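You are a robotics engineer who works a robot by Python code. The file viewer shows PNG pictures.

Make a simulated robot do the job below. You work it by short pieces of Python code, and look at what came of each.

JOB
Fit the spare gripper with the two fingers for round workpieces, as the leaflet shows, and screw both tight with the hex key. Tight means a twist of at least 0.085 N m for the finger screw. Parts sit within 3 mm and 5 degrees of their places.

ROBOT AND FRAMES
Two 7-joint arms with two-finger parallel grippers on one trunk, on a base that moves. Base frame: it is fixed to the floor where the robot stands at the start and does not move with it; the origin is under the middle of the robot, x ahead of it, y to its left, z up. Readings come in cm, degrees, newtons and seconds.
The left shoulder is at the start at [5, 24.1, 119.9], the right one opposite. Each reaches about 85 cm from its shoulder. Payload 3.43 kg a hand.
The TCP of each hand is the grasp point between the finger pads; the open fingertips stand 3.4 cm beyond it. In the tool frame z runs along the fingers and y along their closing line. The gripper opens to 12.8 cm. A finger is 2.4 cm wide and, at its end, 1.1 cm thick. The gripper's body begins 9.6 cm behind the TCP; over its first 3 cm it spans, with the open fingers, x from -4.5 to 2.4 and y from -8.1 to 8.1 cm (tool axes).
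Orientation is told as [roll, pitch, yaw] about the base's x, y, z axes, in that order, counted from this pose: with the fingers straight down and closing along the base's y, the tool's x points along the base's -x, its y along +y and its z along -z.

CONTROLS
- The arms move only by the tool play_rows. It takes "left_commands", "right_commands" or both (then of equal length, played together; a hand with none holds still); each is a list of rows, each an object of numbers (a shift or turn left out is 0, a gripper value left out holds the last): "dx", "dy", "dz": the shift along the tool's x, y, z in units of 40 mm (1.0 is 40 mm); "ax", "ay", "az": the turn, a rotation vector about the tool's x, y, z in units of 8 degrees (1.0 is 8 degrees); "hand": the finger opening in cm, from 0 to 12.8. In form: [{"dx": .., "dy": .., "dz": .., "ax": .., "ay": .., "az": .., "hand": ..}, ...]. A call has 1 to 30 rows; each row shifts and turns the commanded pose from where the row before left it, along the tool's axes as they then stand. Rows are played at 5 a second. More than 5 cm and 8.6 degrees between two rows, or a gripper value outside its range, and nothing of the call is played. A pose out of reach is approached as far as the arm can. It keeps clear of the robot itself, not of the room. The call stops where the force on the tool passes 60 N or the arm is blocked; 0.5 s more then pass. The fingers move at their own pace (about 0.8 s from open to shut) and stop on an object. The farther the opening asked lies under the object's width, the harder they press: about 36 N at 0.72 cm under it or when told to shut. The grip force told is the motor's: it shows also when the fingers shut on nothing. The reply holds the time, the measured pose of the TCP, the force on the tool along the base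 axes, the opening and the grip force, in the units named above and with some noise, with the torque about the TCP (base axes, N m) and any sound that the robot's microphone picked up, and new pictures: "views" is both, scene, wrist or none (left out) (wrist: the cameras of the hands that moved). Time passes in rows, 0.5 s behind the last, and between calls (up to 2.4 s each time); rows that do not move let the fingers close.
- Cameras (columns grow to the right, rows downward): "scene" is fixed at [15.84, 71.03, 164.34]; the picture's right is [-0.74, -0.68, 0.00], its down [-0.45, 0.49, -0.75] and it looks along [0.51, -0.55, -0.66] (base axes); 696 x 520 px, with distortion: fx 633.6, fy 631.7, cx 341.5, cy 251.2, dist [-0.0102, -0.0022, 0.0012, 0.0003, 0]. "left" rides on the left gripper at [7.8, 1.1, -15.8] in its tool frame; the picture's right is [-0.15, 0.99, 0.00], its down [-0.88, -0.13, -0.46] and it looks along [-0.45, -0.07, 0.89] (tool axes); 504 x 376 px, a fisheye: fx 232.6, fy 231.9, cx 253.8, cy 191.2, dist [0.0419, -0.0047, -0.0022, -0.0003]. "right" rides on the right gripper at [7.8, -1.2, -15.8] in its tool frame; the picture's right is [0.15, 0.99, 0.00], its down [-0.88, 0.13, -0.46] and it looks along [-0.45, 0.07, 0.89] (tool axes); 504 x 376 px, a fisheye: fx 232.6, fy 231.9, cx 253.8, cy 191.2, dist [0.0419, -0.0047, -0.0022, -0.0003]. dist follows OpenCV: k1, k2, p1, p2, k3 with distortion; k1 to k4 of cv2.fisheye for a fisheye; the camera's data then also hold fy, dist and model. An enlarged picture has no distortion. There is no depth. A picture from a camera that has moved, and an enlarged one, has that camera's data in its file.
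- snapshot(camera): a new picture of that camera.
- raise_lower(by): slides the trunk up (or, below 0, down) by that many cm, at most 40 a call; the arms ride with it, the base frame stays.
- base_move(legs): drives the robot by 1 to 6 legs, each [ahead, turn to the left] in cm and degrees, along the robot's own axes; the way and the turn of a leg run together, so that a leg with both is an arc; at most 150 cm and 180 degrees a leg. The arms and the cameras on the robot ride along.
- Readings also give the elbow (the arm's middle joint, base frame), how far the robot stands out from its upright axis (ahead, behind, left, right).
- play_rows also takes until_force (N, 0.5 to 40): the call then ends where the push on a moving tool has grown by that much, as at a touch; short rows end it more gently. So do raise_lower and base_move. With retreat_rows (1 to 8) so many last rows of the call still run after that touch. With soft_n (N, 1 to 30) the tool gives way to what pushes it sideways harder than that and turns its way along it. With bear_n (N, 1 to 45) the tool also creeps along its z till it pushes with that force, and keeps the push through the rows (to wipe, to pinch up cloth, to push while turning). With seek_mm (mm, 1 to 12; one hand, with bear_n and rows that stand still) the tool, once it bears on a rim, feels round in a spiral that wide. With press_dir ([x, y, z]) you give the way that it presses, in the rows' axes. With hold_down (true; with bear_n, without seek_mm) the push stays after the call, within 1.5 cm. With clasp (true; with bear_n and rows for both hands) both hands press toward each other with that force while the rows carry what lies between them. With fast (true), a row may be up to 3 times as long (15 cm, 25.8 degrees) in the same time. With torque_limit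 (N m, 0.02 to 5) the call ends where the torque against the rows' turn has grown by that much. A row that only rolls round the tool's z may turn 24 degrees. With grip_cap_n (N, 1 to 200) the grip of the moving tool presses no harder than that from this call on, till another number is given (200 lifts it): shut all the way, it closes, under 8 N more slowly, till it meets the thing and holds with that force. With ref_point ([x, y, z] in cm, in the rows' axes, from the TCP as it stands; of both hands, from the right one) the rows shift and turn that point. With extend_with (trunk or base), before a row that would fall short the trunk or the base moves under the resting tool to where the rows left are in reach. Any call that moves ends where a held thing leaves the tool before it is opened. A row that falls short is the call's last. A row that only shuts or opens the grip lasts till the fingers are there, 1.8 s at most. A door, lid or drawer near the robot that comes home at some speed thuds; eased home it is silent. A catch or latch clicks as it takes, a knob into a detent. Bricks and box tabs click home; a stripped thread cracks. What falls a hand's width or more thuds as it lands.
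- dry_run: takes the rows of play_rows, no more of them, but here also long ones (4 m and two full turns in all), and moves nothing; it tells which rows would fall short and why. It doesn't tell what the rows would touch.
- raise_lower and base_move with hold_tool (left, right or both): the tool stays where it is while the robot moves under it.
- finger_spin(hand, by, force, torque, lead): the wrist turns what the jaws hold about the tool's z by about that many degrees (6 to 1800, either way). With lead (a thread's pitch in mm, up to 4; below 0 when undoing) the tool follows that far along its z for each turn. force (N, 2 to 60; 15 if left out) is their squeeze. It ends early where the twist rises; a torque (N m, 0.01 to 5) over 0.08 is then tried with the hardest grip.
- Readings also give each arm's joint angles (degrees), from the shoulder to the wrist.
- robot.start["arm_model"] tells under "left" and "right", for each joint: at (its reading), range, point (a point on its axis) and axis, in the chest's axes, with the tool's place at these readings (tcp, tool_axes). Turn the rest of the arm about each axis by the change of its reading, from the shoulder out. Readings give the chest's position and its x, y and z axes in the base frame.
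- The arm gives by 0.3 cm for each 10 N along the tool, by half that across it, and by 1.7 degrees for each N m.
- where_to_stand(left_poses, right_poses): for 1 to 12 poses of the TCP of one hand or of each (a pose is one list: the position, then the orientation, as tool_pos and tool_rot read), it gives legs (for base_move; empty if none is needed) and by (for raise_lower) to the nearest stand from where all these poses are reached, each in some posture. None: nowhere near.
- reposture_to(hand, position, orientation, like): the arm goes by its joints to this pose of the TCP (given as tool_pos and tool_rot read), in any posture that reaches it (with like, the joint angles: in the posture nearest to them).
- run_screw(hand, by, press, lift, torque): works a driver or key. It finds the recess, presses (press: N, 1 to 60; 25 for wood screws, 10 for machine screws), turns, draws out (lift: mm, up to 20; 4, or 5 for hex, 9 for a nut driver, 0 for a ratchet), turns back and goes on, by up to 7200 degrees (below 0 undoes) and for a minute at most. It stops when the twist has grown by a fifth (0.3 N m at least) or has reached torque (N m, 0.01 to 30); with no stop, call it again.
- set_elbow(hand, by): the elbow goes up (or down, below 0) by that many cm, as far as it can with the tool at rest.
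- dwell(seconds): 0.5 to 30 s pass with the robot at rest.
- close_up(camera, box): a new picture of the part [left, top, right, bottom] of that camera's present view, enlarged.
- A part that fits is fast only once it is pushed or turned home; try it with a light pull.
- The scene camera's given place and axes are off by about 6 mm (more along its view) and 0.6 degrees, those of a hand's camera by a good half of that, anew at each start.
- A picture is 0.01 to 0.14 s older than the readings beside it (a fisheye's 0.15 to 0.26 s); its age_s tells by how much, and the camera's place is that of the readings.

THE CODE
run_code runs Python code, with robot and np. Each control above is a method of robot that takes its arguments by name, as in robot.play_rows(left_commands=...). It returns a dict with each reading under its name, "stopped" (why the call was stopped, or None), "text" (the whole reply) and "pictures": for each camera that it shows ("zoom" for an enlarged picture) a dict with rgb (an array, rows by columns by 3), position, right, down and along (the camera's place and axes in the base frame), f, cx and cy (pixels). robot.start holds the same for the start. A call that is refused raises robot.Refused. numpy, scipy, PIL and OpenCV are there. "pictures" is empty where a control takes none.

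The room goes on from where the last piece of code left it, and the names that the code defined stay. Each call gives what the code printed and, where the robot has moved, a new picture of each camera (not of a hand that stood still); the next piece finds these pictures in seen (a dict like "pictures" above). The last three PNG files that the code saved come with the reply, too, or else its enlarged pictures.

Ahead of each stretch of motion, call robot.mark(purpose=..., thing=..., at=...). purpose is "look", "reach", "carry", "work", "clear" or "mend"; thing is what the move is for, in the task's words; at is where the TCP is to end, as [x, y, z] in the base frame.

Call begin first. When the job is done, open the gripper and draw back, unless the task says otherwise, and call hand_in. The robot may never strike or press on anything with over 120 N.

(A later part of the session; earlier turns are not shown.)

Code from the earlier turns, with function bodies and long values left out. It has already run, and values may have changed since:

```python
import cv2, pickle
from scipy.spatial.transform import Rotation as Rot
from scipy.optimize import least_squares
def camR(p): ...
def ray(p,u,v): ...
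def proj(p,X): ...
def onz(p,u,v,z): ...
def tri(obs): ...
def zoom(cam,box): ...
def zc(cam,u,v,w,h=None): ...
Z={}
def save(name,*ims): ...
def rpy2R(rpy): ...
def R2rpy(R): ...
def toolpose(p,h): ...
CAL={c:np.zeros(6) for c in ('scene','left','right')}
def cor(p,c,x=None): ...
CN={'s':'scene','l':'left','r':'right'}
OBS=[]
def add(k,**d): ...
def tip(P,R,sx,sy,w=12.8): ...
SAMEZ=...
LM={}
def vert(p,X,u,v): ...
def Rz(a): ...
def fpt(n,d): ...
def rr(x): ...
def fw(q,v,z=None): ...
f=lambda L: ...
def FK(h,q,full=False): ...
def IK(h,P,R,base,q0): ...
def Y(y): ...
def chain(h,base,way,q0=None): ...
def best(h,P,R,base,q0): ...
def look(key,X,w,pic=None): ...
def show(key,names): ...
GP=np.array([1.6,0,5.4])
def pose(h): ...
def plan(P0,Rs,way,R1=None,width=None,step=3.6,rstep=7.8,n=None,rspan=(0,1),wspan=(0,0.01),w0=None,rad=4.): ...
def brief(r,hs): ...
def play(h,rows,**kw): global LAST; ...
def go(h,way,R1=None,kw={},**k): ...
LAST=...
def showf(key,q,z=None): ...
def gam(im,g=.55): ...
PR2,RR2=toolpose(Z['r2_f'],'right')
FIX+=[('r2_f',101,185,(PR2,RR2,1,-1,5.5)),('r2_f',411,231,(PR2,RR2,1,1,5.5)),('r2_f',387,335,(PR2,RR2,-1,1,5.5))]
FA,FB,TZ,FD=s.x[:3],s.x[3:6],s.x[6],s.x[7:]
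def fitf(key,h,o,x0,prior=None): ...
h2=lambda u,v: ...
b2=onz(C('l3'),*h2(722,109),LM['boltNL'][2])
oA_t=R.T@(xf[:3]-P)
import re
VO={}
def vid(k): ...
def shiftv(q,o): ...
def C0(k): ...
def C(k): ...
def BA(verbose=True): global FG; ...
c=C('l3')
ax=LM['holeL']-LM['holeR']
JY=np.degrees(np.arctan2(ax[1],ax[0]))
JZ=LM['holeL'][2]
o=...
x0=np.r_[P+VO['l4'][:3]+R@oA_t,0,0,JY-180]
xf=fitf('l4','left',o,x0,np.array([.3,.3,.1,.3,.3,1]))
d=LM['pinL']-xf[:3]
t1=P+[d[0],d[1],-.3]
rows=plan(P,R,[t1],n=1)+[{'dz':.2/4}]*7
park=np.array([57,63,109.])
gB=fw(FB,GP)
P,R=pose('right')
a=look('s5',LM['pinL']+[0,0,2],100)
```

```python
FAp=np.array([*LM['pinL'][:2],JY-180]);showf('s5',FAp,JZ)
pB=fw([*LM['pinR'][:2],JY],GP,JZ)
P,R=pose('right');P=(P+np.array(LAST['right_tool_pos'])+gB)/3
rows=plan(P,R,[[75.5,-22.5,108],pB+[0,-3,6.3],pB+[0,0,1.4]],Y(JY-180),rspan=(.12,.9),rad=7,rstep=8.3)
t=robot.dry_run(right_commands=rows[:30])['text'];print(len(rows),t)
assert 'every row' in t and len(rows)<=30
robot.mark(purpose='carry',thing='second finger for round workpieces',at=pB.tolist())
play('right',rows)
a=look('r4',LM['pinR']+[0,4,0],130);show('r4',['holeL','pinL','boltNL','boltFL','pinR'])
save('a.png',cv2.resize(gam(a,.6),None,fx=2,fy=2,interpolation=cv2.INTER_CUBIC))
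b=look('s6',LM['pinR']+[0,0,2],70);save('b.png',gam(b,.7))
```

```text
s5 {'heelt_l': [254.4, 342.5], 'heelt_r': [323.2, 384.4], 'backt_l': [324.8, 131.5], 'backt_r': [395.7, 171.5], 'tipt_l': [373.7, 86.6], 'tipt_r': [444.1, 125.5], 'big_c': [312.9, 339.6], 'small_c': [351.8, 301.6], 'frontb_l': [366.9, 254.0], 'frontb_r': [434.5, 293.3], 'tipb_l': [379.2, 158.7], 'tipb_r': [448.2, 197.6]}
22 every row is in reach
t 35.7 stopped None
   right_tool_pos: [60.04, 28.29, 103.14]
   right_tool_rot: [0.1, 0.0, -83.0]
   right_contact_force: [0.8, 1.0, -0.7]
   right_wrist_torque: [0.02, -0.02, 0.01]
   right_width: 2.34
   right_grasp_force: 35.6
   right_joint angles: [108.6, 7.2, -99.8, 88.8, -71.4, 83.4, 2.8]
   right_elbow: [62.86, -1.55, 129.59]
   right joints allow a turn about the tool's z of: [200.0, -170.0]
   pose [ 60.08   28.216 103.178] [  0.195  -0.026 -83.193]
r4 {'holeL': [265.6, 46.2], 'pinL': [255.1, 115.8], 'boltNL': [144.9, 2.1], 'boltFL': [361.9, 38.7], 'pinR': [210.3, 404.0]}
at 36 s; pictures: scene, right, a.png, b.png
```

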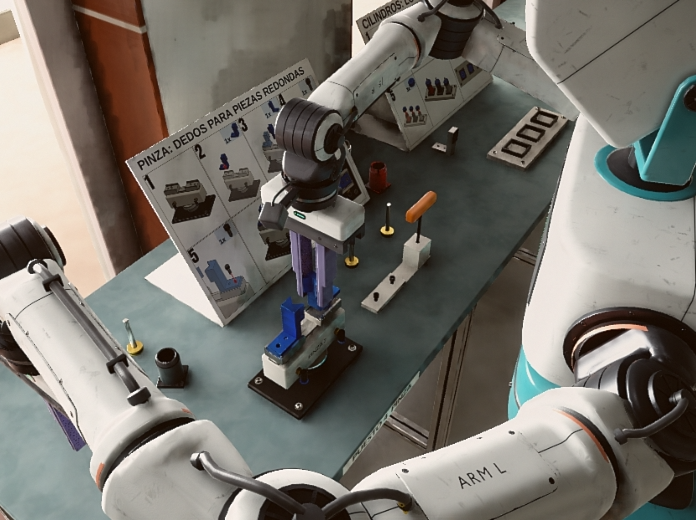

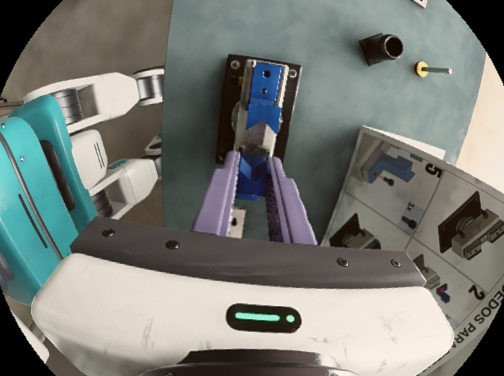

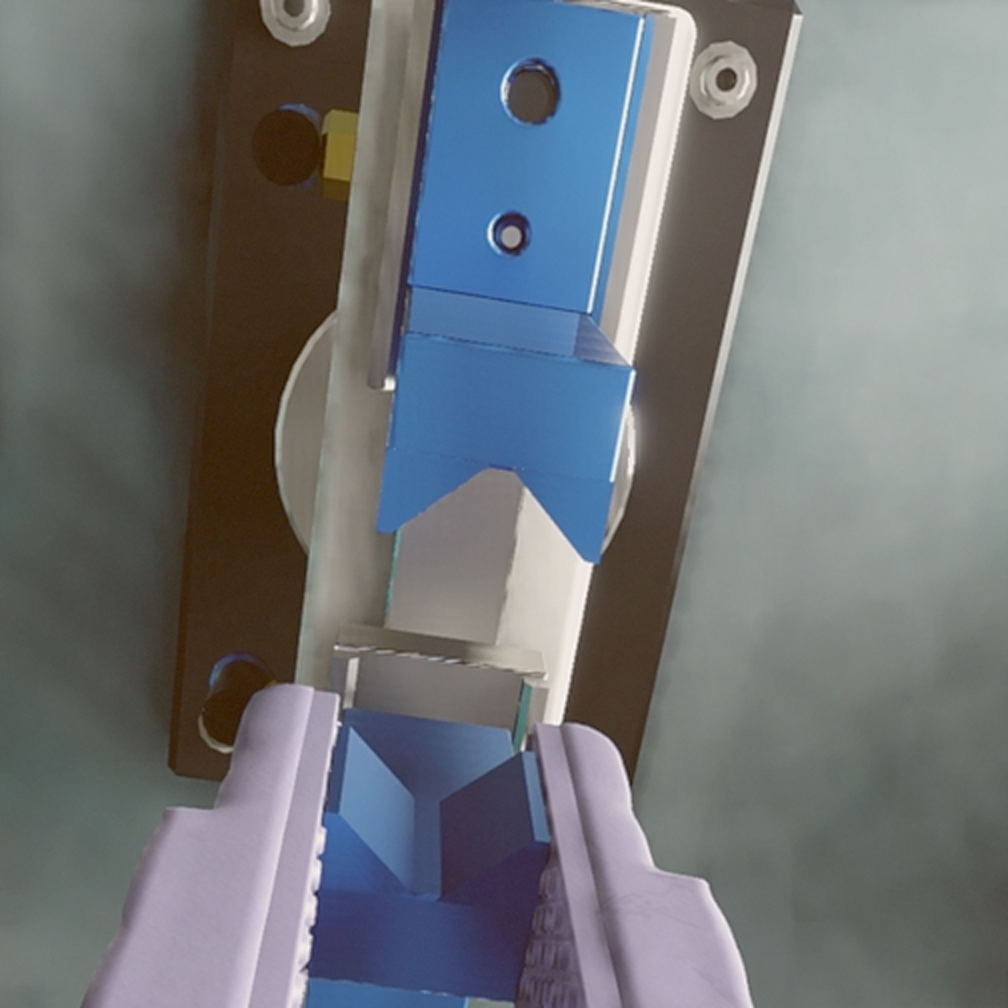

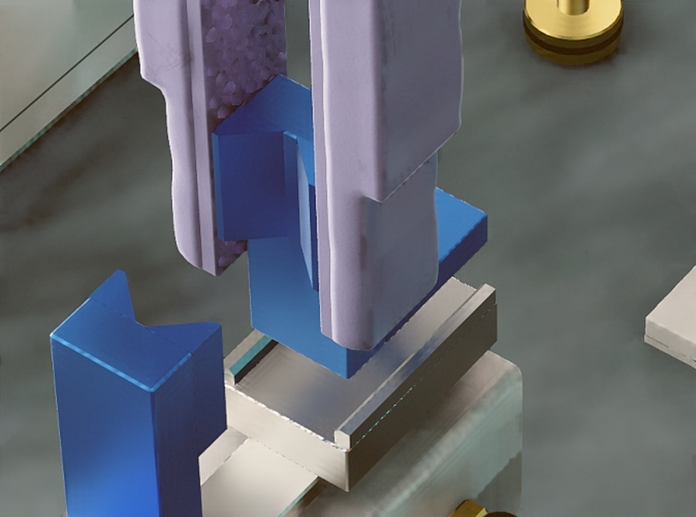

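```python
add('r4',pinL=h2(511,236),boltFL=h2(727,78),bigL=h2(531,92),Abl=h2(634,368),Abr=h2(403,334),Atl=h2(599,563),Atr=h2(378,532))
add('s6',Abl=(51,336),Abr=(153,391),Atl=(119,268),Atr=(221,323));add('s5',bigL=(313,340),holeR=(569,109),pinR=(534,128))
SAMEZ.append(['Abl','Abr','Atl','Atr'])
BA(False)
print({n:LM[n] for n in ['pinL','pinR','holeL','holeR','bigL','Abl','Abr','Atl','Atr']})
ax=LM['holeL']-LM['holeR'];JY=np.degrees(np.arctan2(ax[1],ax[0]));JZ=LM['holeL'][2]
o=[('r4',n,*h2(u,v)) for n,u,v in [('tipt_l',326,813),('tipt_r',549,843),('frontb_l',346,708),('frontb_r',511,730),('backt_l',309,978),('tipb_r',536,752)]]+[('s6',n,u,v) for n,u,v in [('frontb_l',349,379),('frontb_r',252,326),('tipt_r',213,132),('heelt_l',487,216),('heelb_l',486,241),('backt_r',279,74),('tipb_r',218,239)]]
def fit2(o,x0):
    def r(x):
        Rf=Rot.from_euler('xyz',x[3:],degrees=True).as_matrix()
        return np.r_[np.ravel([proj(C(k),x[:3]+Rf@fpt(n,FD))[0]-[u,v] for k,n,u,v in o]),x[3:5]/.4]
    s=least_squares(r,x0);print(s.x,s.fun.round(1));return s.x
xf=fit2(o,np.r_[LM['pinR']+[0,0,1],0,0,JY])
pinR=(LM['pinR']+LM['holeR']+Rz(JY)@[1.6,0,0])/2
print('need',pinR-xf[:3],JY-xf[5],'height',xf[2]-JZ)
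```

```text
cal {'scene': array([-0.086,  0.227, -0.132, -0.791,  0.009, -0.052]), 'left': array([-0.304,  0.061,  0.06 , -0.327,  0.121,  0.212]), 'right': array([ 0.132,  0.429, -0.204, -0.165,  0.134,  0.273])} finger [-0.035  0.111  0.022] cost 72.41763448177807
{'l': array([-0.015, -0.011, -0.069,  0.011,  0.001, -0.027]), 'l1': array([ 0.056, -0.004, -0.004, -0.004, -0.009, -0.005]), 'l2': array([ 0.12 , -0.009,  0.027,  0.004, -0.013,  0.004]), 'l3': array([-0.099,  0.031, -0.079, -0.003,  0.016,  0.04 ]), 'l4': array([-0.012,  0.003,  0.266, -0.007, -0.002, -0.003]), 'r': array([ 0.036, -0.001, -0.021,  0.014,  0.021, -0.035]), 'r1': array([-0.026, -0.076,  0.028, -0.006,  0.005,  0.023]), 'r2': array([ 0.032,  0.039, -0.016,  0.005,  0.004, -0.004]), 'r4': array([ 0.001,  0.037, -0.019, -0.015,  0.014,  0.006])}
[('r1_b2', 'B_big', [1.1, 4.4]), ('r1_b2', 'B_tr', [-3.4, -0.4]), ('r_grip', 'pinL', [-0.5, 2.1]), ('r_fa', 'fix', [-0.1, -3.8]), ('s_f2', 'fix', [-3.0, -2.5]), ('s_f2', 'fix', [-2.7, -3.1]), ('s_f2', 'fix', [-4.5, 1.2]), ('r2_f', 'fix', [0.3, 8.1])]
{'pinL': array([59.483, 34.836, 96.769]), 'pinR': array([60.407, 26.867, 96.776]), 'holeL': array([59.318, 36.436, 96.25 ]), 'holeR': array([60.586, 25.308, 96.249]), 'bigL': array([59.256, 36.45 , 97.043]), 'Abl': array([ 60.688,  34.188, 102.203]), 'Abr': array([ 58.359,  33.887, 102.205]), 'Atl': array([ 60.969,  32.207, 102.208]), 'Atr': array([ 58.613,  31.914, 102.209])}
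[60.284 26.639 97.735 -0.122  0.117 96.812] [ 1.2  0.1  0.2 -0.2 -0.4 -0.4  0.   0.  -0.5  0.3 -1.1  0.7 -1.5  1.3
 -1.5  1.5  0.3  1.3  0.  -1.6  1.  -0.2  0.1 -1.4  1.2 -0.6 -0.3  0.3]
need [ 0.122  0.243 -1.223] -0.30819478670574085 height 1.4849117437998842
at 36 s; pictures: none, as the robot has not moved
```

```python
P,R=pose('right');d=pinR-xf[:3]
rows=plan(P,R,[P+[d[0],d[1],-.5]],Rz(JY-xf[5])@R,n=1)+[{'dz':.2/4}]*7
play('right',rows,until_force=6)
b=look('s7',LM['pinR']+[0,0,2],70);save('b.png',gam(b,.7))
showf('s7',[*pinR[:2],JY],JZ)
```

```text
t 38.0 stopped stopped in row 8 (right hand): the force on the tool changed by as much as was asked; the commanded pose now lies on the row's line, as far along as the tool got
   right_tool_pos: [60.15, 28.61, 101.78]
   right_tool_rot: [0.0, 0.0, -83.6]
   right_contact_force: [-0.1, 0.2, -0.5]
   right_wrist_torque: [-0.02, 0.04, 0.0]
   right_width: 2.34
   right_grasp_force: 36.6
   right_joint angles: [107.2, 6.6, -100.8, 88.3, -72.6, 82.1, 3.3]
   right_elbow: [63.38, -1.06, 128.5]
   right joints allow a turn about the tool's z of: [190.0, -170.0]
   stopped in row 8 (right hand): the force on the tool changed by as much as was asked; the commanded pose now lies on the row's line, as far along as the tool got
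   pose [ 60.225  28.599 101.769] [  0.111   0.028 -83.727]
s7 {'heelt_l': [475.5, 270.8], 'heelt_r': [380.8, 220.7], 'backt_l': [367.9, 184.2], 'backt_r': [268.6, 131.9], 'tipt_l': [302.8, 246.0], 'tipt_r': [202.9, 192.3], 'big_c': [398.4, 274.3], 'small_c': [349.4, 322.1], 'frontb_l': [336.0, 435.6], 'frontb_r': [240.6, 382.4], 'tipb_l': [306.9, 349.1], 'tipb_r': [209.0, 295.3]}
at 38 s; pictures: scene, right, b.png
```

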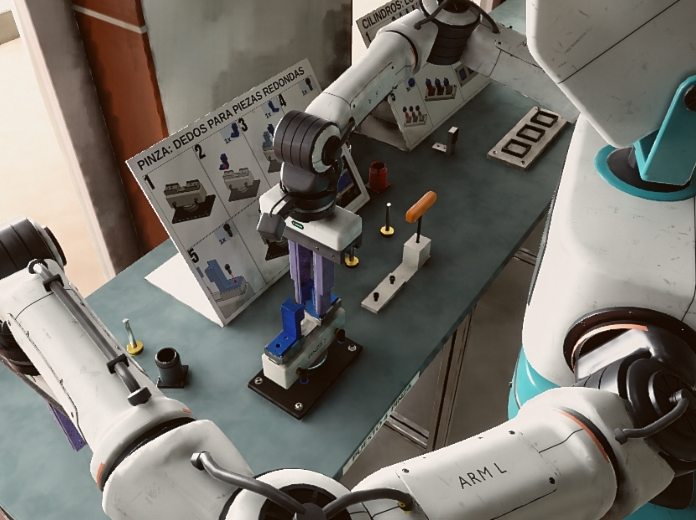

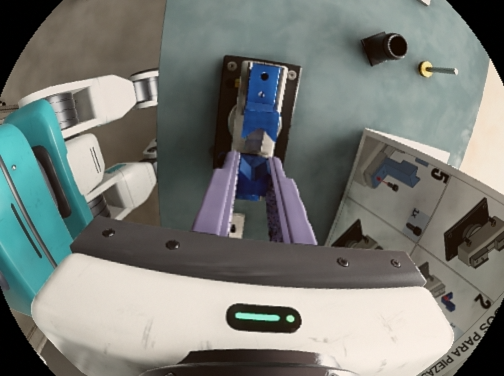

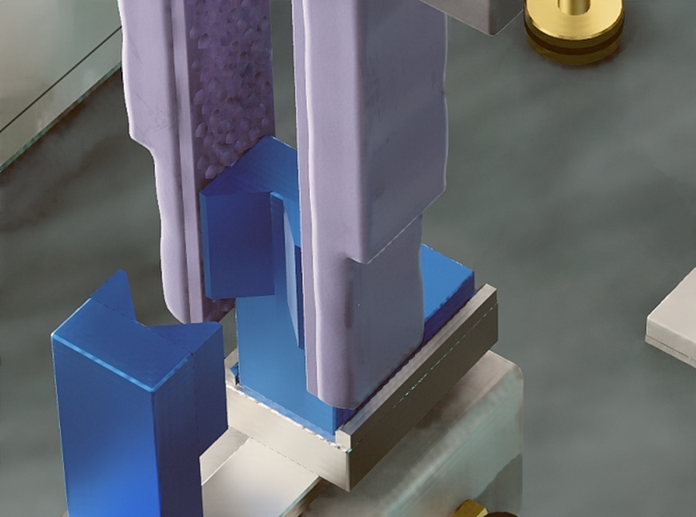

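```python
P,R=pose('right')
robot.mark(purpose='work',thing='second finger for round workpieces',at=P.tolist())
play('right',[{}]*3,bear_n=8)
P,R=pose('right');gS=LM['scrA']+[0,0,2.5]
robot.mark(purpose='reach',thing='first finger screw',at=gS.tolist())
play('right',[{'hand':3.8}]+plan(P,R,[P+[0,-.5,5.5],[gS[0],gS[1]+1,105],gS+[0,0,3.0]],Y(JY-180),rad=6,step=3.2))
a=look('r5',LM['scrA']+[0,-2,0],110);show('r5',['scrA','scrB','pFL','pNL'])
save('a.png',cv2.resize(gam(a,.6),None,fx=2,fy=2,interpolation=cv2.INTER_CUBIC))
b=look('s8',LM['pinR']+[0,0,2],70);save('b.png',gam(b,.7))
b=look('s9',LM['scrA']+[0,0,2],70);save('c.png',gam(b,.7))
```

```text
t 38.9 stopped None
   right_tool_pos: [60.16, 28.61, 101.77]
   right_tool_rot: [0.1, 0.0, -83.7]
   right_contact_force: [-0.1, -1.0, 8.2]
   right_mean force: [0.38, -0.7, 5.37]
   right_wrist_torque: [-0.13, 0.06, 0.04]
   right_width: 2.34
   right_grasp_force: 36.1
   right_joint angles: [107.1, 6.5, -100.8, 88.2, -72.7, 82.2, 3.2]
   right_elbow: [63.38, -1.06, 128.5]
   right joints allow a turn about the tool's z of: [190.0, -170.0]
   pose [ 60.226  28.594 101.76 ] [  0.089   0.017 -83.751]
t 42.0 stopped None
   right_tool_pos: [60.95, 13.38, 93.17]
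   right_tool_rot: [-0.1, 0.0, -83.2]
   right_contact_force: [-0.9, -0.4, -0.1]
   right_wrist_torque: [0.02, 0.01, 0.01]
   right_width: 3.82
   right_grasp_force: 0.0
   right_joint angles: [101.4, 33.4, -109.0, 116.7, -86.8, 74.5, 5.1]
   right_elbow: [65.11, -15.36, 124.61]
   right joints allow a turn about the tool's z of: [180.0, -170.0]
   pose [61.12  13.372 93.268] [ -0.099  -0.077 -83.204]
r5 {'scrA': [277.2, 175.0], 'scrB': [247.1, 369.7], 'pFL': [359.9, 76.2], 'pNL': [219.1, 57.5]}
at 42 s; pictures: scene, right, a.png, b.png, c.png
```

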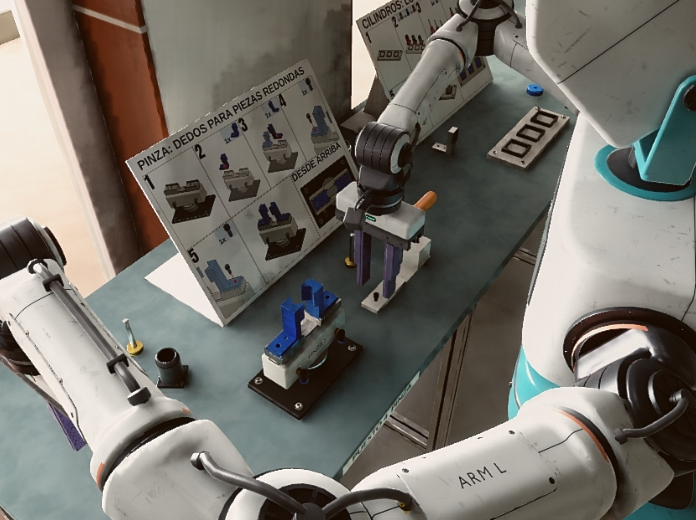

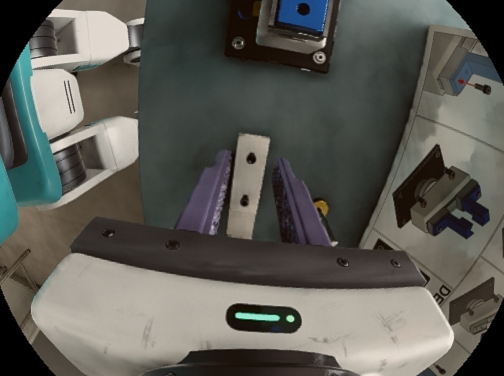

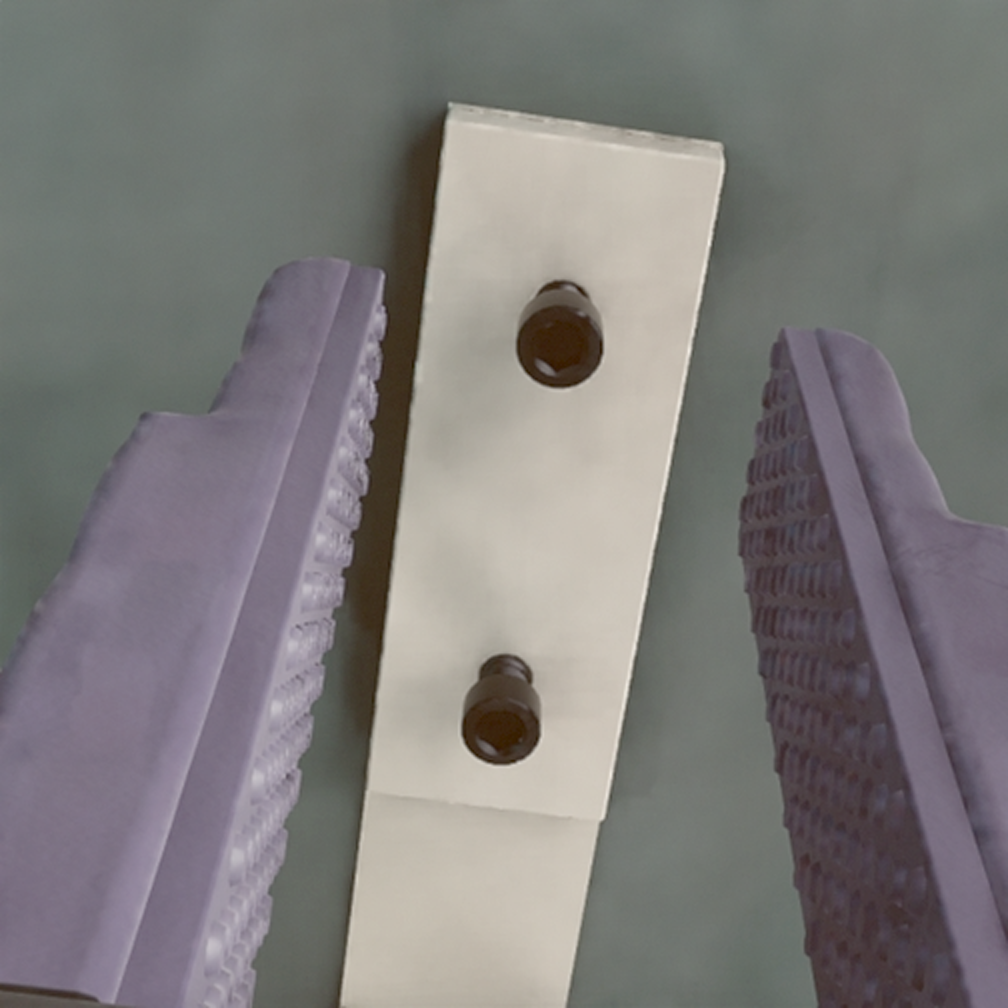

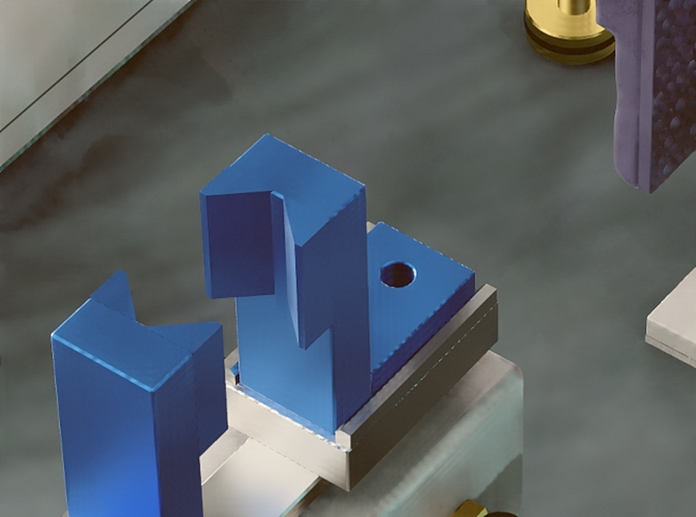

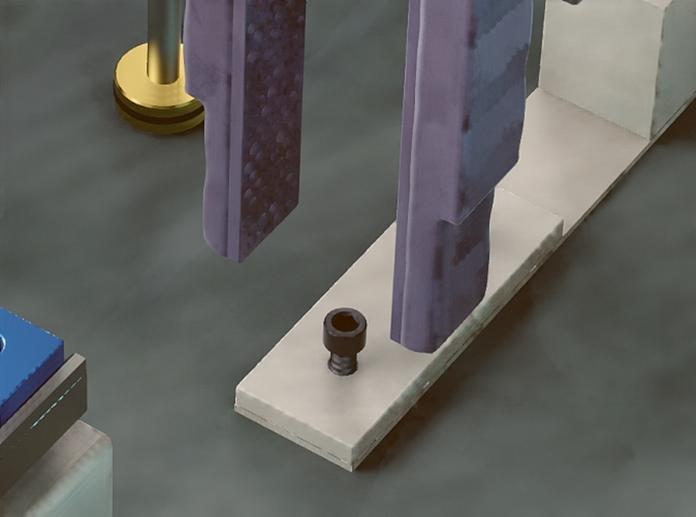

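```python
add('r5',scrA=h2(560,346),scrB=h2(501,730),pFL=h2(723,160),pNL=h2(447,122),pFR=h2(606,820),pNR=h2(368,793))
add('s9',scrA=(345.5,321),pFL=(236,389),pNL=(353,449),pNR=(563,219));add('s8',bigR=(398.5,274))
P5,R5=toolpose(Z['r5'],'right')
FIX=[f for f in FIX if not(f[0]=='r2_f' and f[2]==335)]
FIX+=[('r5',*h2(384,269),(P5,R5,1,-1,3.82)),('r5',*h2(781,327),(P5,R5,1,1,3.82))]
BA(False)
print({n:LM[n] for n in ['scrA','scrB','pFL','holeL','holeR','bigL']})
def truetool(k,h='right'):
    P,R=toolpose(Z[k],h);o=VO[vid(k)];Rv=Rot.from_rotvec(np.radians(o[3:])).as_matrix();c=C0(k)['position']
    return c+o[:3]+Rv@(P-c),Rv@R
Pt,Rt=truetool('r5');print(Pt,'screw in tool',Rt.T@(LM['scrA']-Pt))
print(proj(C('s9'),[Pt+Rt@np.array([sx*(1.2+FG[0]),1.91+FG[1],3.4+FG[2]]) for sx in (1,-1)]),'obs (238,263),(298,204)')
c=C('r5');print('head dia',np.linalg.norm(onz(c,*h2(516,342),88.25)-onz(c,*h2(604,346),88.25)))
b=look('r5b',LM['holeR']+[0,-2,0],110);save('b.png',gam(b,.7))
```

```text
cal {'scene': array([-0.049,  0.254, -0.152, -0.784, -0.016, -0.049]), 'left': array([-0.304,  0.061,  0.053, -0.317,  0.122,  0.205]), 'right': array([ 0.131,  0.415, -0.244, -0.179,  0.137,  0.263])} finger [-0.021  0.117  0.024] cost 79.16157986603693
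{'l': array([-0.019, -0.016, -0.07 ,  0.007,  0.003, -0.026]), 'l1': array([ 0.059, -0.   , -0.018,  0.003, -0.012, -0.001]), 'l2': array([ 0.124,  0.002,  0.008,  0.008, -0.014,  0.004]), 'l3': array([-0.089,  0.029, -0.102,  0.001,  0.018,  0.034]), 'l4': array([-0.005,  0.004,  0.242, -0.007, -0.003, -0.003]), 'r': array([ 0.038, -0.039, -0.045,  0.006,  0.022, -0.041]), 'r1': array([ 0.001, -0.079, -0.01 ,  0.001,  0.004,  0.038]), 'r2': array([ 0.052,  0.026, -0.031,  0.003, -0.001, -0.005]), 'r4': array([ 0.01 ,  0.022, -0.034, -0.018,  0.013,  0.006]), 'r5': array([-0.068,  0.054,  0.266, -0.002,  0.007, -0.015])}
[('r1_b2', 'B_big', [1.2, 4.3]), ('r1_b2', 'B_tr', [-3.2, -0.5]), ('l_fb', 'fix', [-0.1, 2.4]), ('r_fa', 'fix', [0.4, -2.6]), ('s_f2', 'fix', [-2.8, -3.1]), ('s_f2', 'fix', [-3.5, -4.2]), ('s_f2', 'fix', [-4.0, 0.9])]
{'scrA': array([60.959, 13.387, 88.241]), 'scrB': array([61.52 ,  8.439, 88.239]), 'pFL': array([62.281, 15.568, 86.793]), 'holeL': array([59.324, 36.44 , 96.215]), 'holeR': array([60.596, 25.305, 96.214]), 'bigL': array([59.259, 36.458, 97.015])}
[61.048 13.425 93.535] screw in tool [-0.02  -0.083  5.294]
[[239.246 255.05 ]
 [298.167 194.837]] obs (238,263),(298,204)
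head dia 0.9751894860884855
at 42 s; pictures: b.png
```

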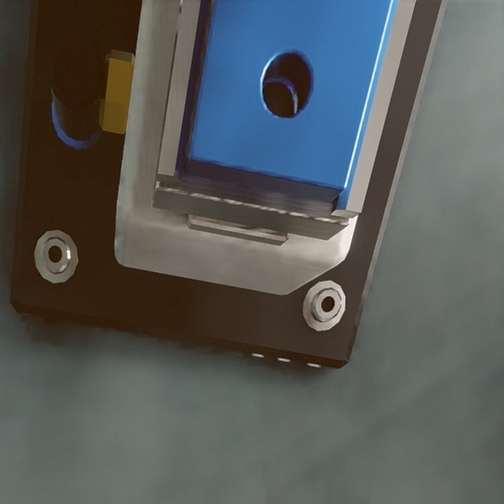

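```python
add('r5b',bigR=(287,84),boltNR=(55.5,253));SAMEZ.append(['bigL','bigR'])
play('right',[{'dy':-.06/4,'dz':1.5/4,'hand':2.2},{'dz':.75/4},{'dz':.3/4},{'hand':0.0},{}])
a=look('r6',LM['scrA'],70);b=look('s10',LM['scrA']+[0,0,2],70);save('a.png',gam(a,.6),gam(b,.7))
assert .6<LAST['right_width']<1.1
P,R=pose('right');P=(P+np.array(LAST['right_tool_pos']))/2
tL=np.array([*LM['holeL'][:2],JZ+2.2+2.5])
robot.mark(purpose='carry',thing='first finger screw',at=tL.tolist())
rows=plan(P,R,[[P[0],P[1],109.5],[tL[0],tL[1]+.6,109.5],tL+[0,0,1.7]],Y(JY-180),rad=4.5,step=3.2)
play('right',rows)
a=look('r7',LM['holeL']+[0,0,1],100);show('r7',['bigL','boltNL','boltFL','Abl','Abr'])
save('b.png',cv2.resize(gam(a,.6),None,fx=2,fy=2,interpolation=cv2.INTER_CUBIC))
b=look('s11',LM['holeL']+[0,0,2],60);save('c.png',gam(b,.7))
```

```text
t 43.9 stopped None
   right_tool_pos: [60.91, 13.37, 90.76]
   right_tool_rot: [-0.1, -0.1, -83.3]
   right_contact_force: [-0.5, -0.5, 0.5]
   right_mean force: [0.01, -0.12, -0.35]
   right_wrist_torque: [-0.04, 0.0, 0.01]
   right_width: 0.83
   right_grasp_force: 36.6
   right_joint angles: [98.6, 32.8, -110.7, 116.1, -90.3, 72.5, 5.9]
   right_elbow: [65.52, -14.81, 123.71]
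   right joints allow a turn about the tool's z of: [160.0, -170.0]
   pose [61.006 13.353 90.728] [ -0.137  -0.076 -83.158]
t 47.7 stopped None
   right_tool_pos: [59.26, 36.44, 102.71]
   right_tool_rot: [0.3, 0.3, -83.4]
   right_contact_force: [-0.3, 0.2, -0.4]
   right_wrist_torque: [-0.01, 0.01, 0.0]
   right_width: 0.83
   right_grasp_force: 35.9
   right_joint angles: [106.3, -8.5, -99.7, 68.0, -70.7, 84.8, -1.4]
   right_elbow: [59.94, 6.3, 127.99]
   right joints allow a turn about the tool's z of: [180.0, -170.0]
   pose [ 59.281  36.428 102.659] [  0.255   0.266 -83.466]
r7 {'bigL': [249.3, 256.1], 'boltNL': [118.5, 91.0], 'boltFL': [389.8, 129.0], 'Abl': [296.4, 492.5], 'Abr': [162.3, 478.0]}
at 48 s; pictures: scene, right, a.png, b.png, c.png
```

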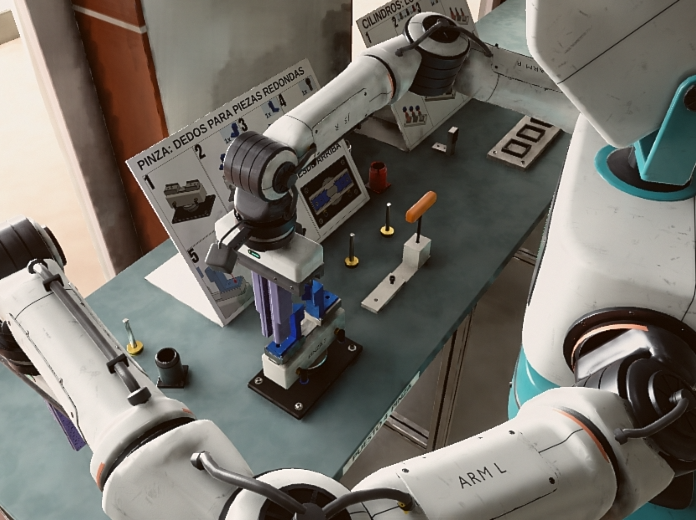

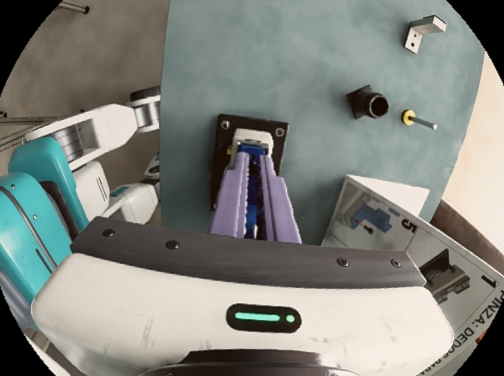

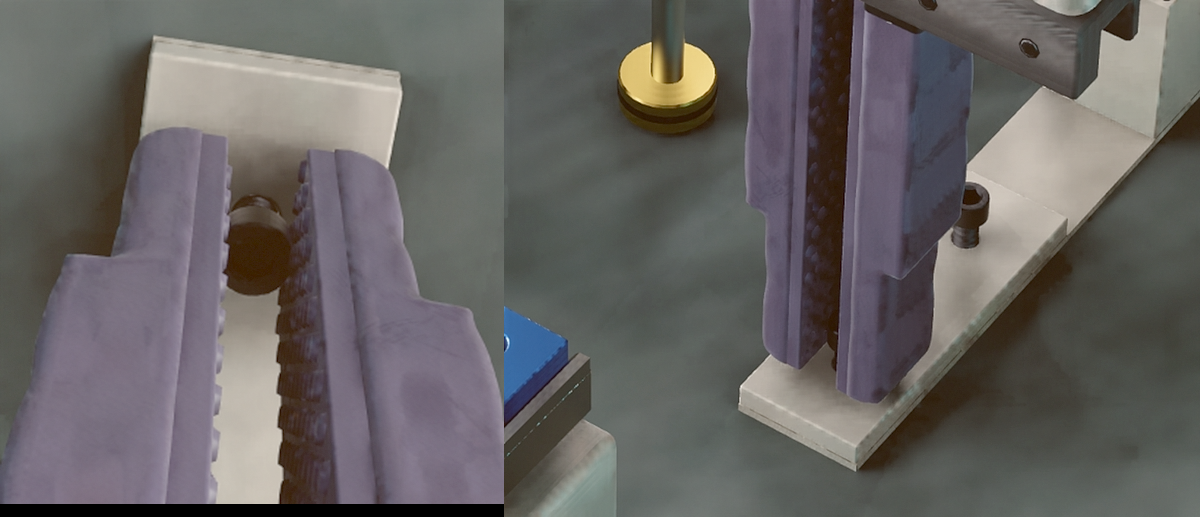

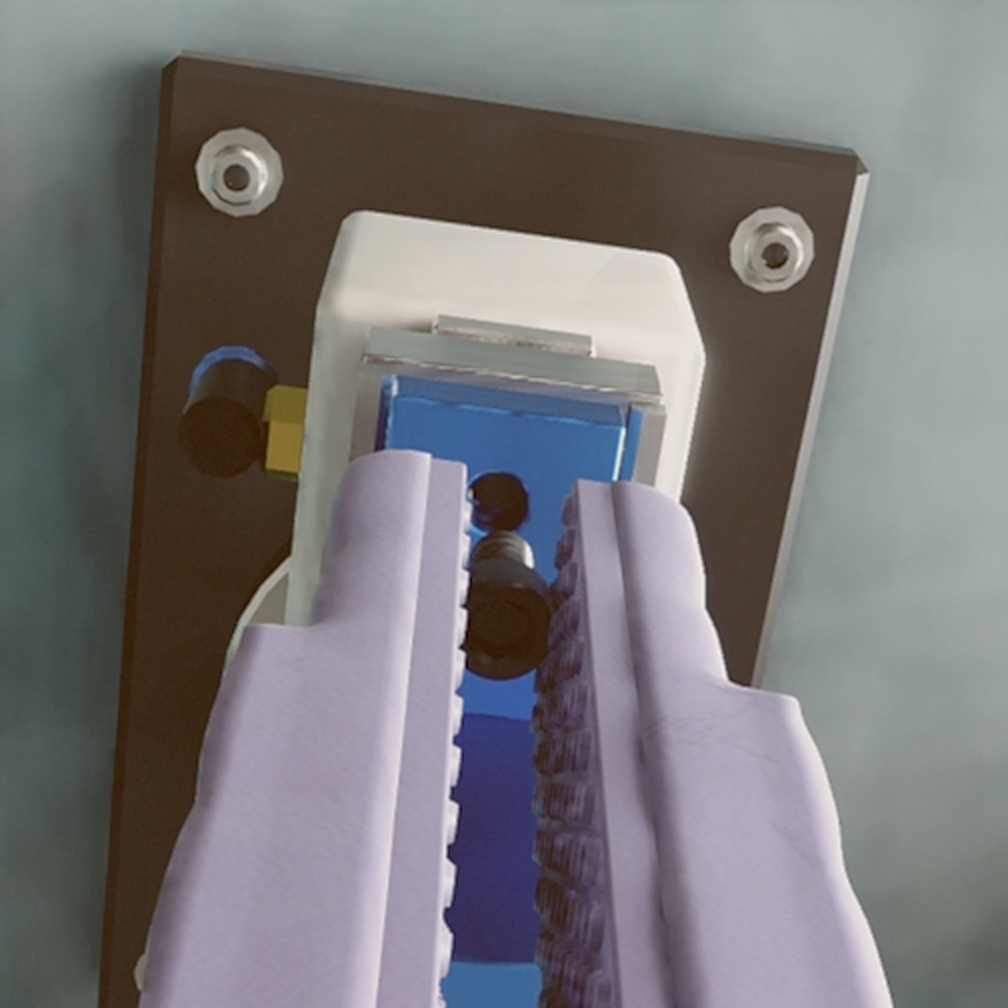

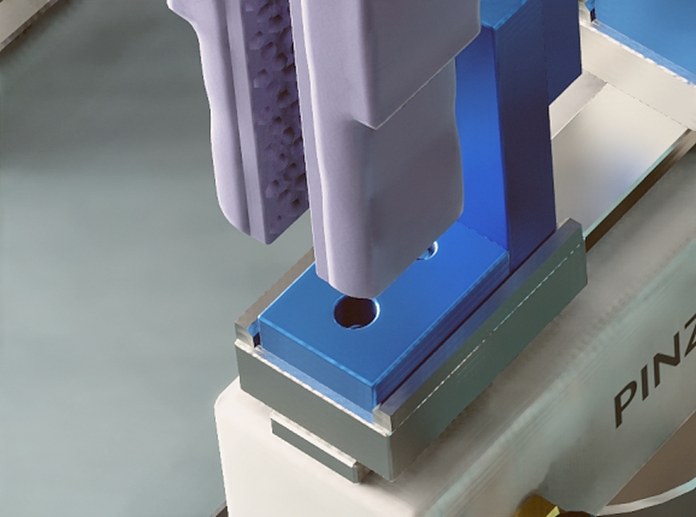

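```python
import inspect
LINK=[]  # scene key,u,v,hand key,sx,sy,w
def BA(verbose=False):
    global FG
    names=sorted({o[3] for o in OBS if len({vid(q[0]) for q in OBS if q[3]==o[3]})>1})
    obs=[o for o in OBS if o[3] in names]
    X0=[LM[n] if n in LM else tri([(C(o[0]),o[1],o[2]) for o in obs if o[3]==n])[0] for n in names]
    keys=sorted({o[0] for o in obs}|{f[0] for f in FIX}|{l[0] for l in LINK});vs=sorted({vid(o[0]) for o in obs}-{'s'});nv=len(vs)
    by={k:([names.index(o[3]) for o in obs if o[0]==k],np.array([o[1:3] for o in obs if o[0]==k])) for k in keys}
    tp={l[3]:toolpose(Z[l[3]],CN[l[3][0]]) for l in LINK}
    cache={}
    def cam(k,cal,o=None):
        key=(k,cal.tobytes(),None if o is None else o.tobytes())
        if key not in cache:
            c=cor(Z[k],CN[k[0]],cal);cache[key]=c if o is None else shiftv(c,o)
        return cache[key]
    def res(x,det=False):
        cal={'s':x[:6],'l':x[6:12],'r':x[12:18]};fg=x[18:21];vo=x[21:21+6*nv].reshape(-1,6);X=x[21+6*nv:].reshape(-1,3)
        r=[];d=[];T=lambda sx,sy,w:np.array([sx*(1.2+fg[0]),sy*(w/2+fg[1]),3.4+fg[2]])
        for k,(ix,uv) in by.items():
            if not ix: continue
            e=proj(cam(k,cal[k[0]],vo[vs.index(vid(k))] if k[0]!='s' else None),X[ix])-uv;r+=list(e.ravel()/1.0)
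            if det: d+=[(k,names[i],ee) for i,ee in zip(ix,e)]
        for k,u,v,(P,R,sx,sy,w) in FIX:
            e=proj(cam(k,cal[k[0]]),P+R@T(sx,sy,w))[0]-[u,v];r+=list(e/(7 if k[0]=='s' else 1.5));d.append((k,'fix',e))
        for k,u,v,hk,sx,sy,w in LINK:
            P,R=tp[hk];o=vo[vs.index(vid(hk))];Xw=P+R@T(sx,sy,w);Xw=Xw+o[:3]+np.cross(np.radians(o[3:]),Xw-Z[hk]['position'])
            e=proj(cam(k,cal['s']),Xw)[0]-[u,v];r+=list(e/1.5);d.append((k,'link',e))
        for g in SAMEZ:
            g=[names.index(n) for n in g if n in names]
            if len(g)>1: r+=list((X[g,2]-X[g,2].mean())/0.01)
        r+=list(x[:6]/[.6,.6,.9,.6,.6,.6])+list(x[6:18]/.35)+list(fg/.1)+list((vo/[.1,.1,.12,.06,.06,.06]).ravel())
        return d if det else np.array(r)
    s=least_squares(res,np.r_[CAL['scene'],CAL['left'],CAL['right'],FG,np.ravel([VO.get(v,np.zeros(6)) for v in vs]),np.ravel(X0)],loss='soft_l1',f_scale=2,max_nfev=8,x_scale='jac')
    x=s.x;CAL.update(scene=x[:6],left=x[6:12],right=x[12:18]);FG=x[18:21]
    for i,v in enumerate(vs): VO[v]=x[21+6*i:27+6*i]
    for i,n in enumerate(names): LM[n]=x[21+6*nv+3*i:24+6*nv+3*i]
    print('cal',CAL,'finger',FG,'cost',s.cost);print({k:v[:3] for k,v in VO.items() if k[0]=='r'})
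    print([(k,n,e.round(1).tolist()) for k,n,e in res(x,True) if np.linalg.norm(e)>2.2 or n=='link'])
add('r6',pNL=(152,55),pFL=(402,89));add('r7',bigL=h2(497,503),boltNL=h2(237,177),boltFL=h2(774,255))
add('s11',bigL=(356.5,311))
LINK+=[('s9',238,263,'r5',1,1,3.82),('s9',298,204,'r5',-1,1,3.82),('s10',293,368,'r6',1,1,.83),('s11',266,245,'r7',1,1,.83)]
BA()
P6,R6=truetool('r6');P7,R7=truetool('r7');sT=R6.T@(LM['scrA']-P6);print('screw top in tool at grasp',sT,P6,P7)
def intool(k,u,v,zt):
    P,R=truetool(k);o,d=ray(C(k),u,v);o=R.T@(o-P);d=R.T@d;return o+d*(zt-o[2])/d[2]
print(intool('r6',256,259,sT[2]),intool('r7',*h2(505,634),sT[2]),'tip',intool('r7',*h2(505,553),sT[2]+2.1))
print('hole in tool',R7.T@(LM['bigL']-P7),R7.T@(LM['holeL']-P7),LM['bigL'],LM['holeL'])
a=look('r7z',LM['holeL']+[0,0,2.5],44);save('a.png',cv2.resize(gam(a,.45),None,fx=2,fy=2,interpolation=cv2.INTER_CUBIC))
```

```text
cal {'scene': array([-0.021,  0.255, -0.217, -0.754, -0.034, -0.029]), 'left': array([-0.307,  0.055, -0.022, -0.347,  0.127,  0.211]), 'right': array([ 0.14 ,  0.406, -0.371, -0.268,  0.115,  0.241])} finger [-0.019  0.147  0.037] cost 96.77557912253388
{'r': array([ 0.049, -0.006, -0.117]), 'r1': array([ 0.003, -0.051, -0.055]), 'r2': array([ 0.045,  0.022, -0.052]), 'r4': array([ 0.011, -0.002, -0.051]), 'r5': array([-0.062,  0.023,  0.122]), 'r6': array([-0.049,  0.089,  0.118]), 'r7': array([ 0.041, -0.035,  0.079])}
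[('r1_b2', 'B_big', [1.1, 4.3]), ('r1_b2', 'B_tr', [-3.3, -0.4]), ('r_grip', 'pinL', [-0.6, 2.3]), ('r_fa', 'fix', [1.1, -3.7]), ('s_f2', 'fix', [-3.3, -2.1]), ('s_f2', 'fix', [-4.0, -3.2]), ('s_f2', 'fix', [-4.3, 2.1]), ('r2_f', 'fix', [2.0, -2.0]), ('s9', 'link', [1.0, -2.4]), ('s9', 'link', [-0.1, -3.7]), ('s10', 'link', [-0.0, 2.6]), ('s11', 'link', [1.1, -0.9])]
screw top in tool at grasp [-0.035 -0.001  2.518] [60.955 13.445 90.844] [ 59.327  36.392 102.74 ]
[-0.018  0.016  2.518] [-0.058  0.032  2.518] tip [-0.056  0.028  4.618]
hole in tool [ 0.054 -0.089  5.688] [ 0.029 -0.034  6.449] [59.256 36.464 97.052] [59.317 36.449 96.291]
at 48 s; pictures: a.png
```

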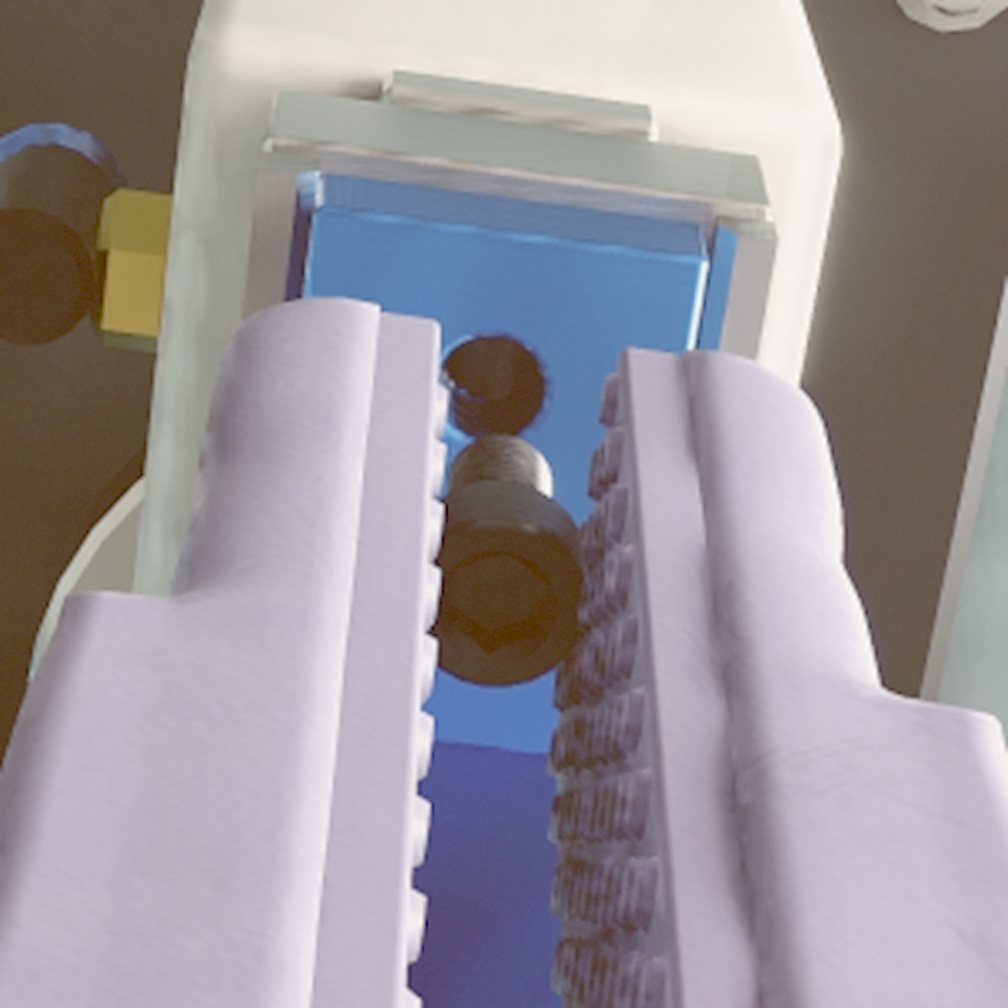

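```python
play('right',[{'dx':.095/4,'dy':-.10/4,'dz':.55/4}]+[{'dz':.2/4}]*8,until_force=3)
a=look('r8',LM['holeL']+[0,0,1.5],44);b=look('s12',LM['holeL']+[0,0,2],60);save('a.png',gam(a,.5),gam(b,.7))
```

```text
t 50.3 stopped stopped in row 9 (right hand): the force on the tool changed by as much as was asked; the commanded pose now lies on the row's line, as far along as the tool got
   right_tool_pos: [59.25, 36.42, 100.64]
   right_tool_rot: [0.3, 0.2, -83.4]
   right_contact_force: [0.7, -2.0, -0.7]
   right_wrist_torque: [-0.02, -0.04, 0.05]
   right_width: 0.83
   right_grasp_force: 36.3
   right_joint angles: [104.3, -8.8, -101.1, 68.4, -72.0, 83.0, -1.0]
   right_elbow: [60.18, 6.47, 126.93]
   right joints allow a turn about the tool's z of: [180.0, -170.0]
   stopped in row 9 (right hand): the force on the tool changed by as much as was asked; the commanded pose now lies on the row's line, as far along as the tool got
   pose [ 59.163  36.432 100.731] [  0.275   0.184 -83.592]
at 50 s; pictures: scene, right, a.png
```

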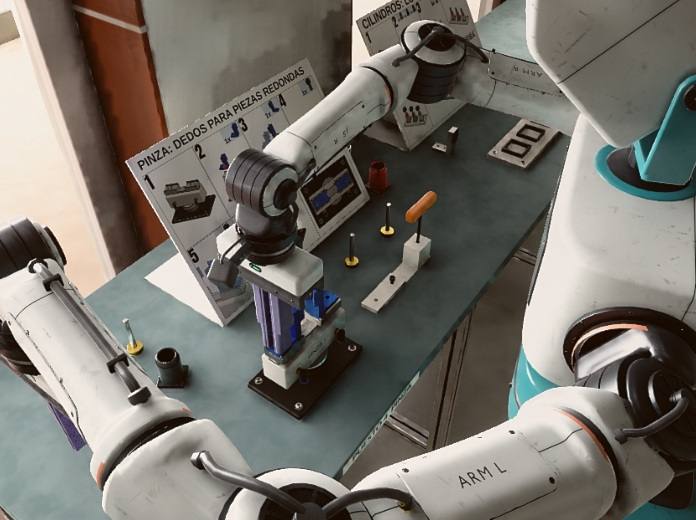

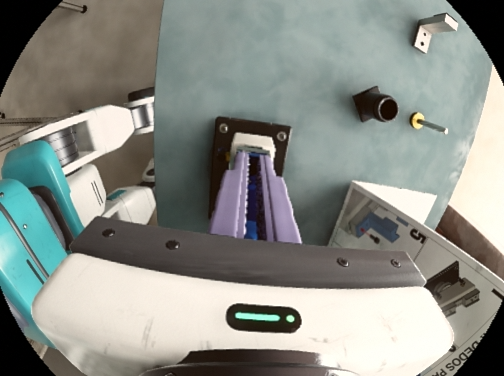

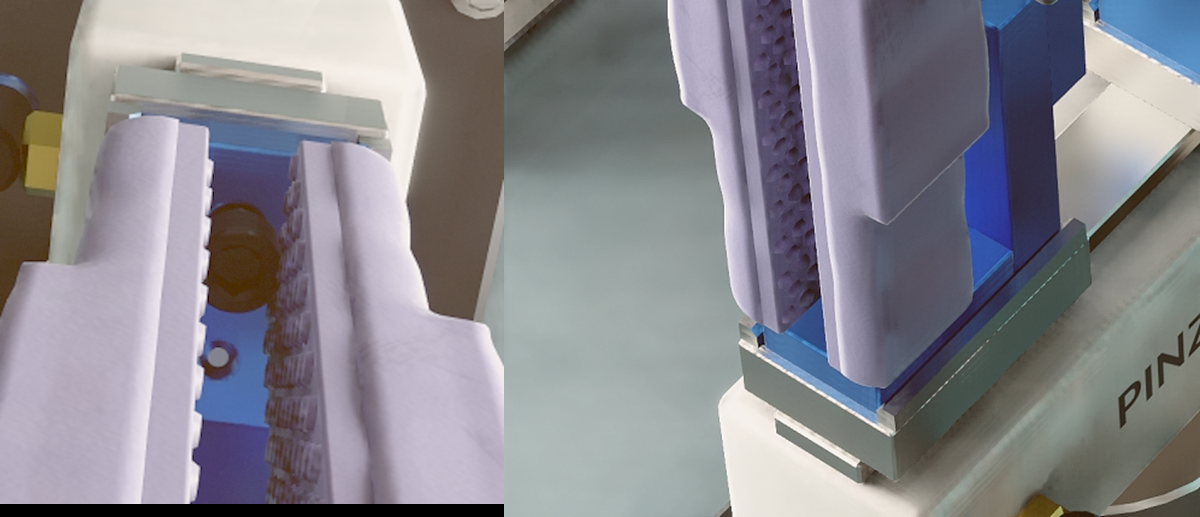

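```python
from scipy.spatial import ConvexHull
def orange(k):
    hsv=cv2.cvtColor(np.asarray(Z[k]['rgb'],np.uint8),cv2.COLOR_RGB2HSV)
    m=((hsv[...,0]>=6)&(hsv[...,0]<=17)&(hsv[...,1]>130)&(hsv[...,2]>55)).astype(np.uint8)
    m=cv2.morphologyEx(m,cv2.MORPH_OPEN,np.ones((3,3)))
    c=max(cv2.findContours(m,cv2.RETR_EXTERNAL,cv2.CHAIN_APPROX_NONE)[0],key=cv2.contourArea);return c[:,0].astype(float)
DIRS=np.array([[np.cos(t),np.sin(t)] for t in np.linspace(0,2*np.pi,90,endpoint=False)])
ii=np.arange(400)+.5;ph=np.arccos(1-2*ii/400);th=np.pi*(1+5**.5)*ii;SPH=np.c_[np.cos(th)*np.sin(ph),np.sin(th)*np.sin(ph),np.cos(ph)]
COR=np.array([[a,b,c] for a in(-1,1) for b in(-1,1) for c in(-1,1)])
def hpts(x): return x[:3]+((COR*(x[4:7]-x[7]))[:,None]+SPH[None]*x[7]).reshape(-1,3)@Rz(x[3]).T
sil={k:(orange(k)@DIRS.T).max(0)+.5 for k in ('s_key','r1_b2','l1_scr')};cs={k:C(k) for k in sil}
s=least_squares(lambda x:np.concatenate([(proj(cs[k],hpts(x))@DIRS.T).max(0)-sil[k] for k in sil]),[62.45,.5,98.3,96.5,4.5,.8,.9,.4],loss='soft_l1');HX=s.x;print(HX,np.abs(s.fun).mean(),LM['kh'])
```

```text
[62.659  0.212 98.295 96.007  4.013  0.283  0.118  0.556] 0.5660802095533655 [62.462  0.477 90.602]
at 50 s; pictures: none, as the robot has not moved
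```

```python
P,R=pose('right');P=(P+np.array(LAST['right_tool_pos']))/2;gS=LM['scrB']+[0,0,2.5]
robot.mark(purpose='reach',thing='second finger screw',at=gS.tolist())
play('right',[{'hand':2.4}]+plan(P,R,[[P[0],P[1]+.3,108],[gS[0]-1,gS[1]+10,107.5],[gS[0],gS[1]+.6,100],gS+[0,0,2.6]],Y(JY-180),rad=4.5,step=3.2))
a=look('r9',LM['scrB']+[0,2,0],120);show('r9',['scrB','pFL','pNL','pFR','pNR'])
save('a.png',cv2.resize(gam(a,.6),None,fx=2,fy=2,interpolation=cv2.INTER_CUBIC))
b=look('s13',LM['holeL']+[0,0,2],60);save('b.png',gam(b,.6))
b=look('s14',LM['scrB']+[0,0,2],70);save('c.png',gam(b,.7))
```

```text
t 54.4 stopped None
   right_tool_pos: [61.48, 8.59, 93.3]
   right_tool_rot: [0.0, 0.3, -83.6]
   right_contact_force: [-0.6, -0.8, -0.4]
   right_wrist_torque: [-0.01, 0.01, 0.0]
   right_width: 2.44
   right_grasp_force: 0.1
   right_joint angles: [102.1, 43.3, -109.8, 122.9, -88.7, 75.3, 2.1]
   right_elbow: [63.97, -20.61, 124.27]
   right joints allow a turn about the tool's z of: [170.0, -170.0]
   pose [61.481  8.637 93.373] [  0.067   0.21  -83.47 ]
r9 {'scrB': [229.0, 343.9], 'pFL': [338.6, 50.8], 'pNL': [203.3, 31.0], 'pFR': [275.4, 401.3], 'pNR': [163.1, 386.4]}
at 54 s; pictures: scene, right, a.png, b.png, c.png
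```

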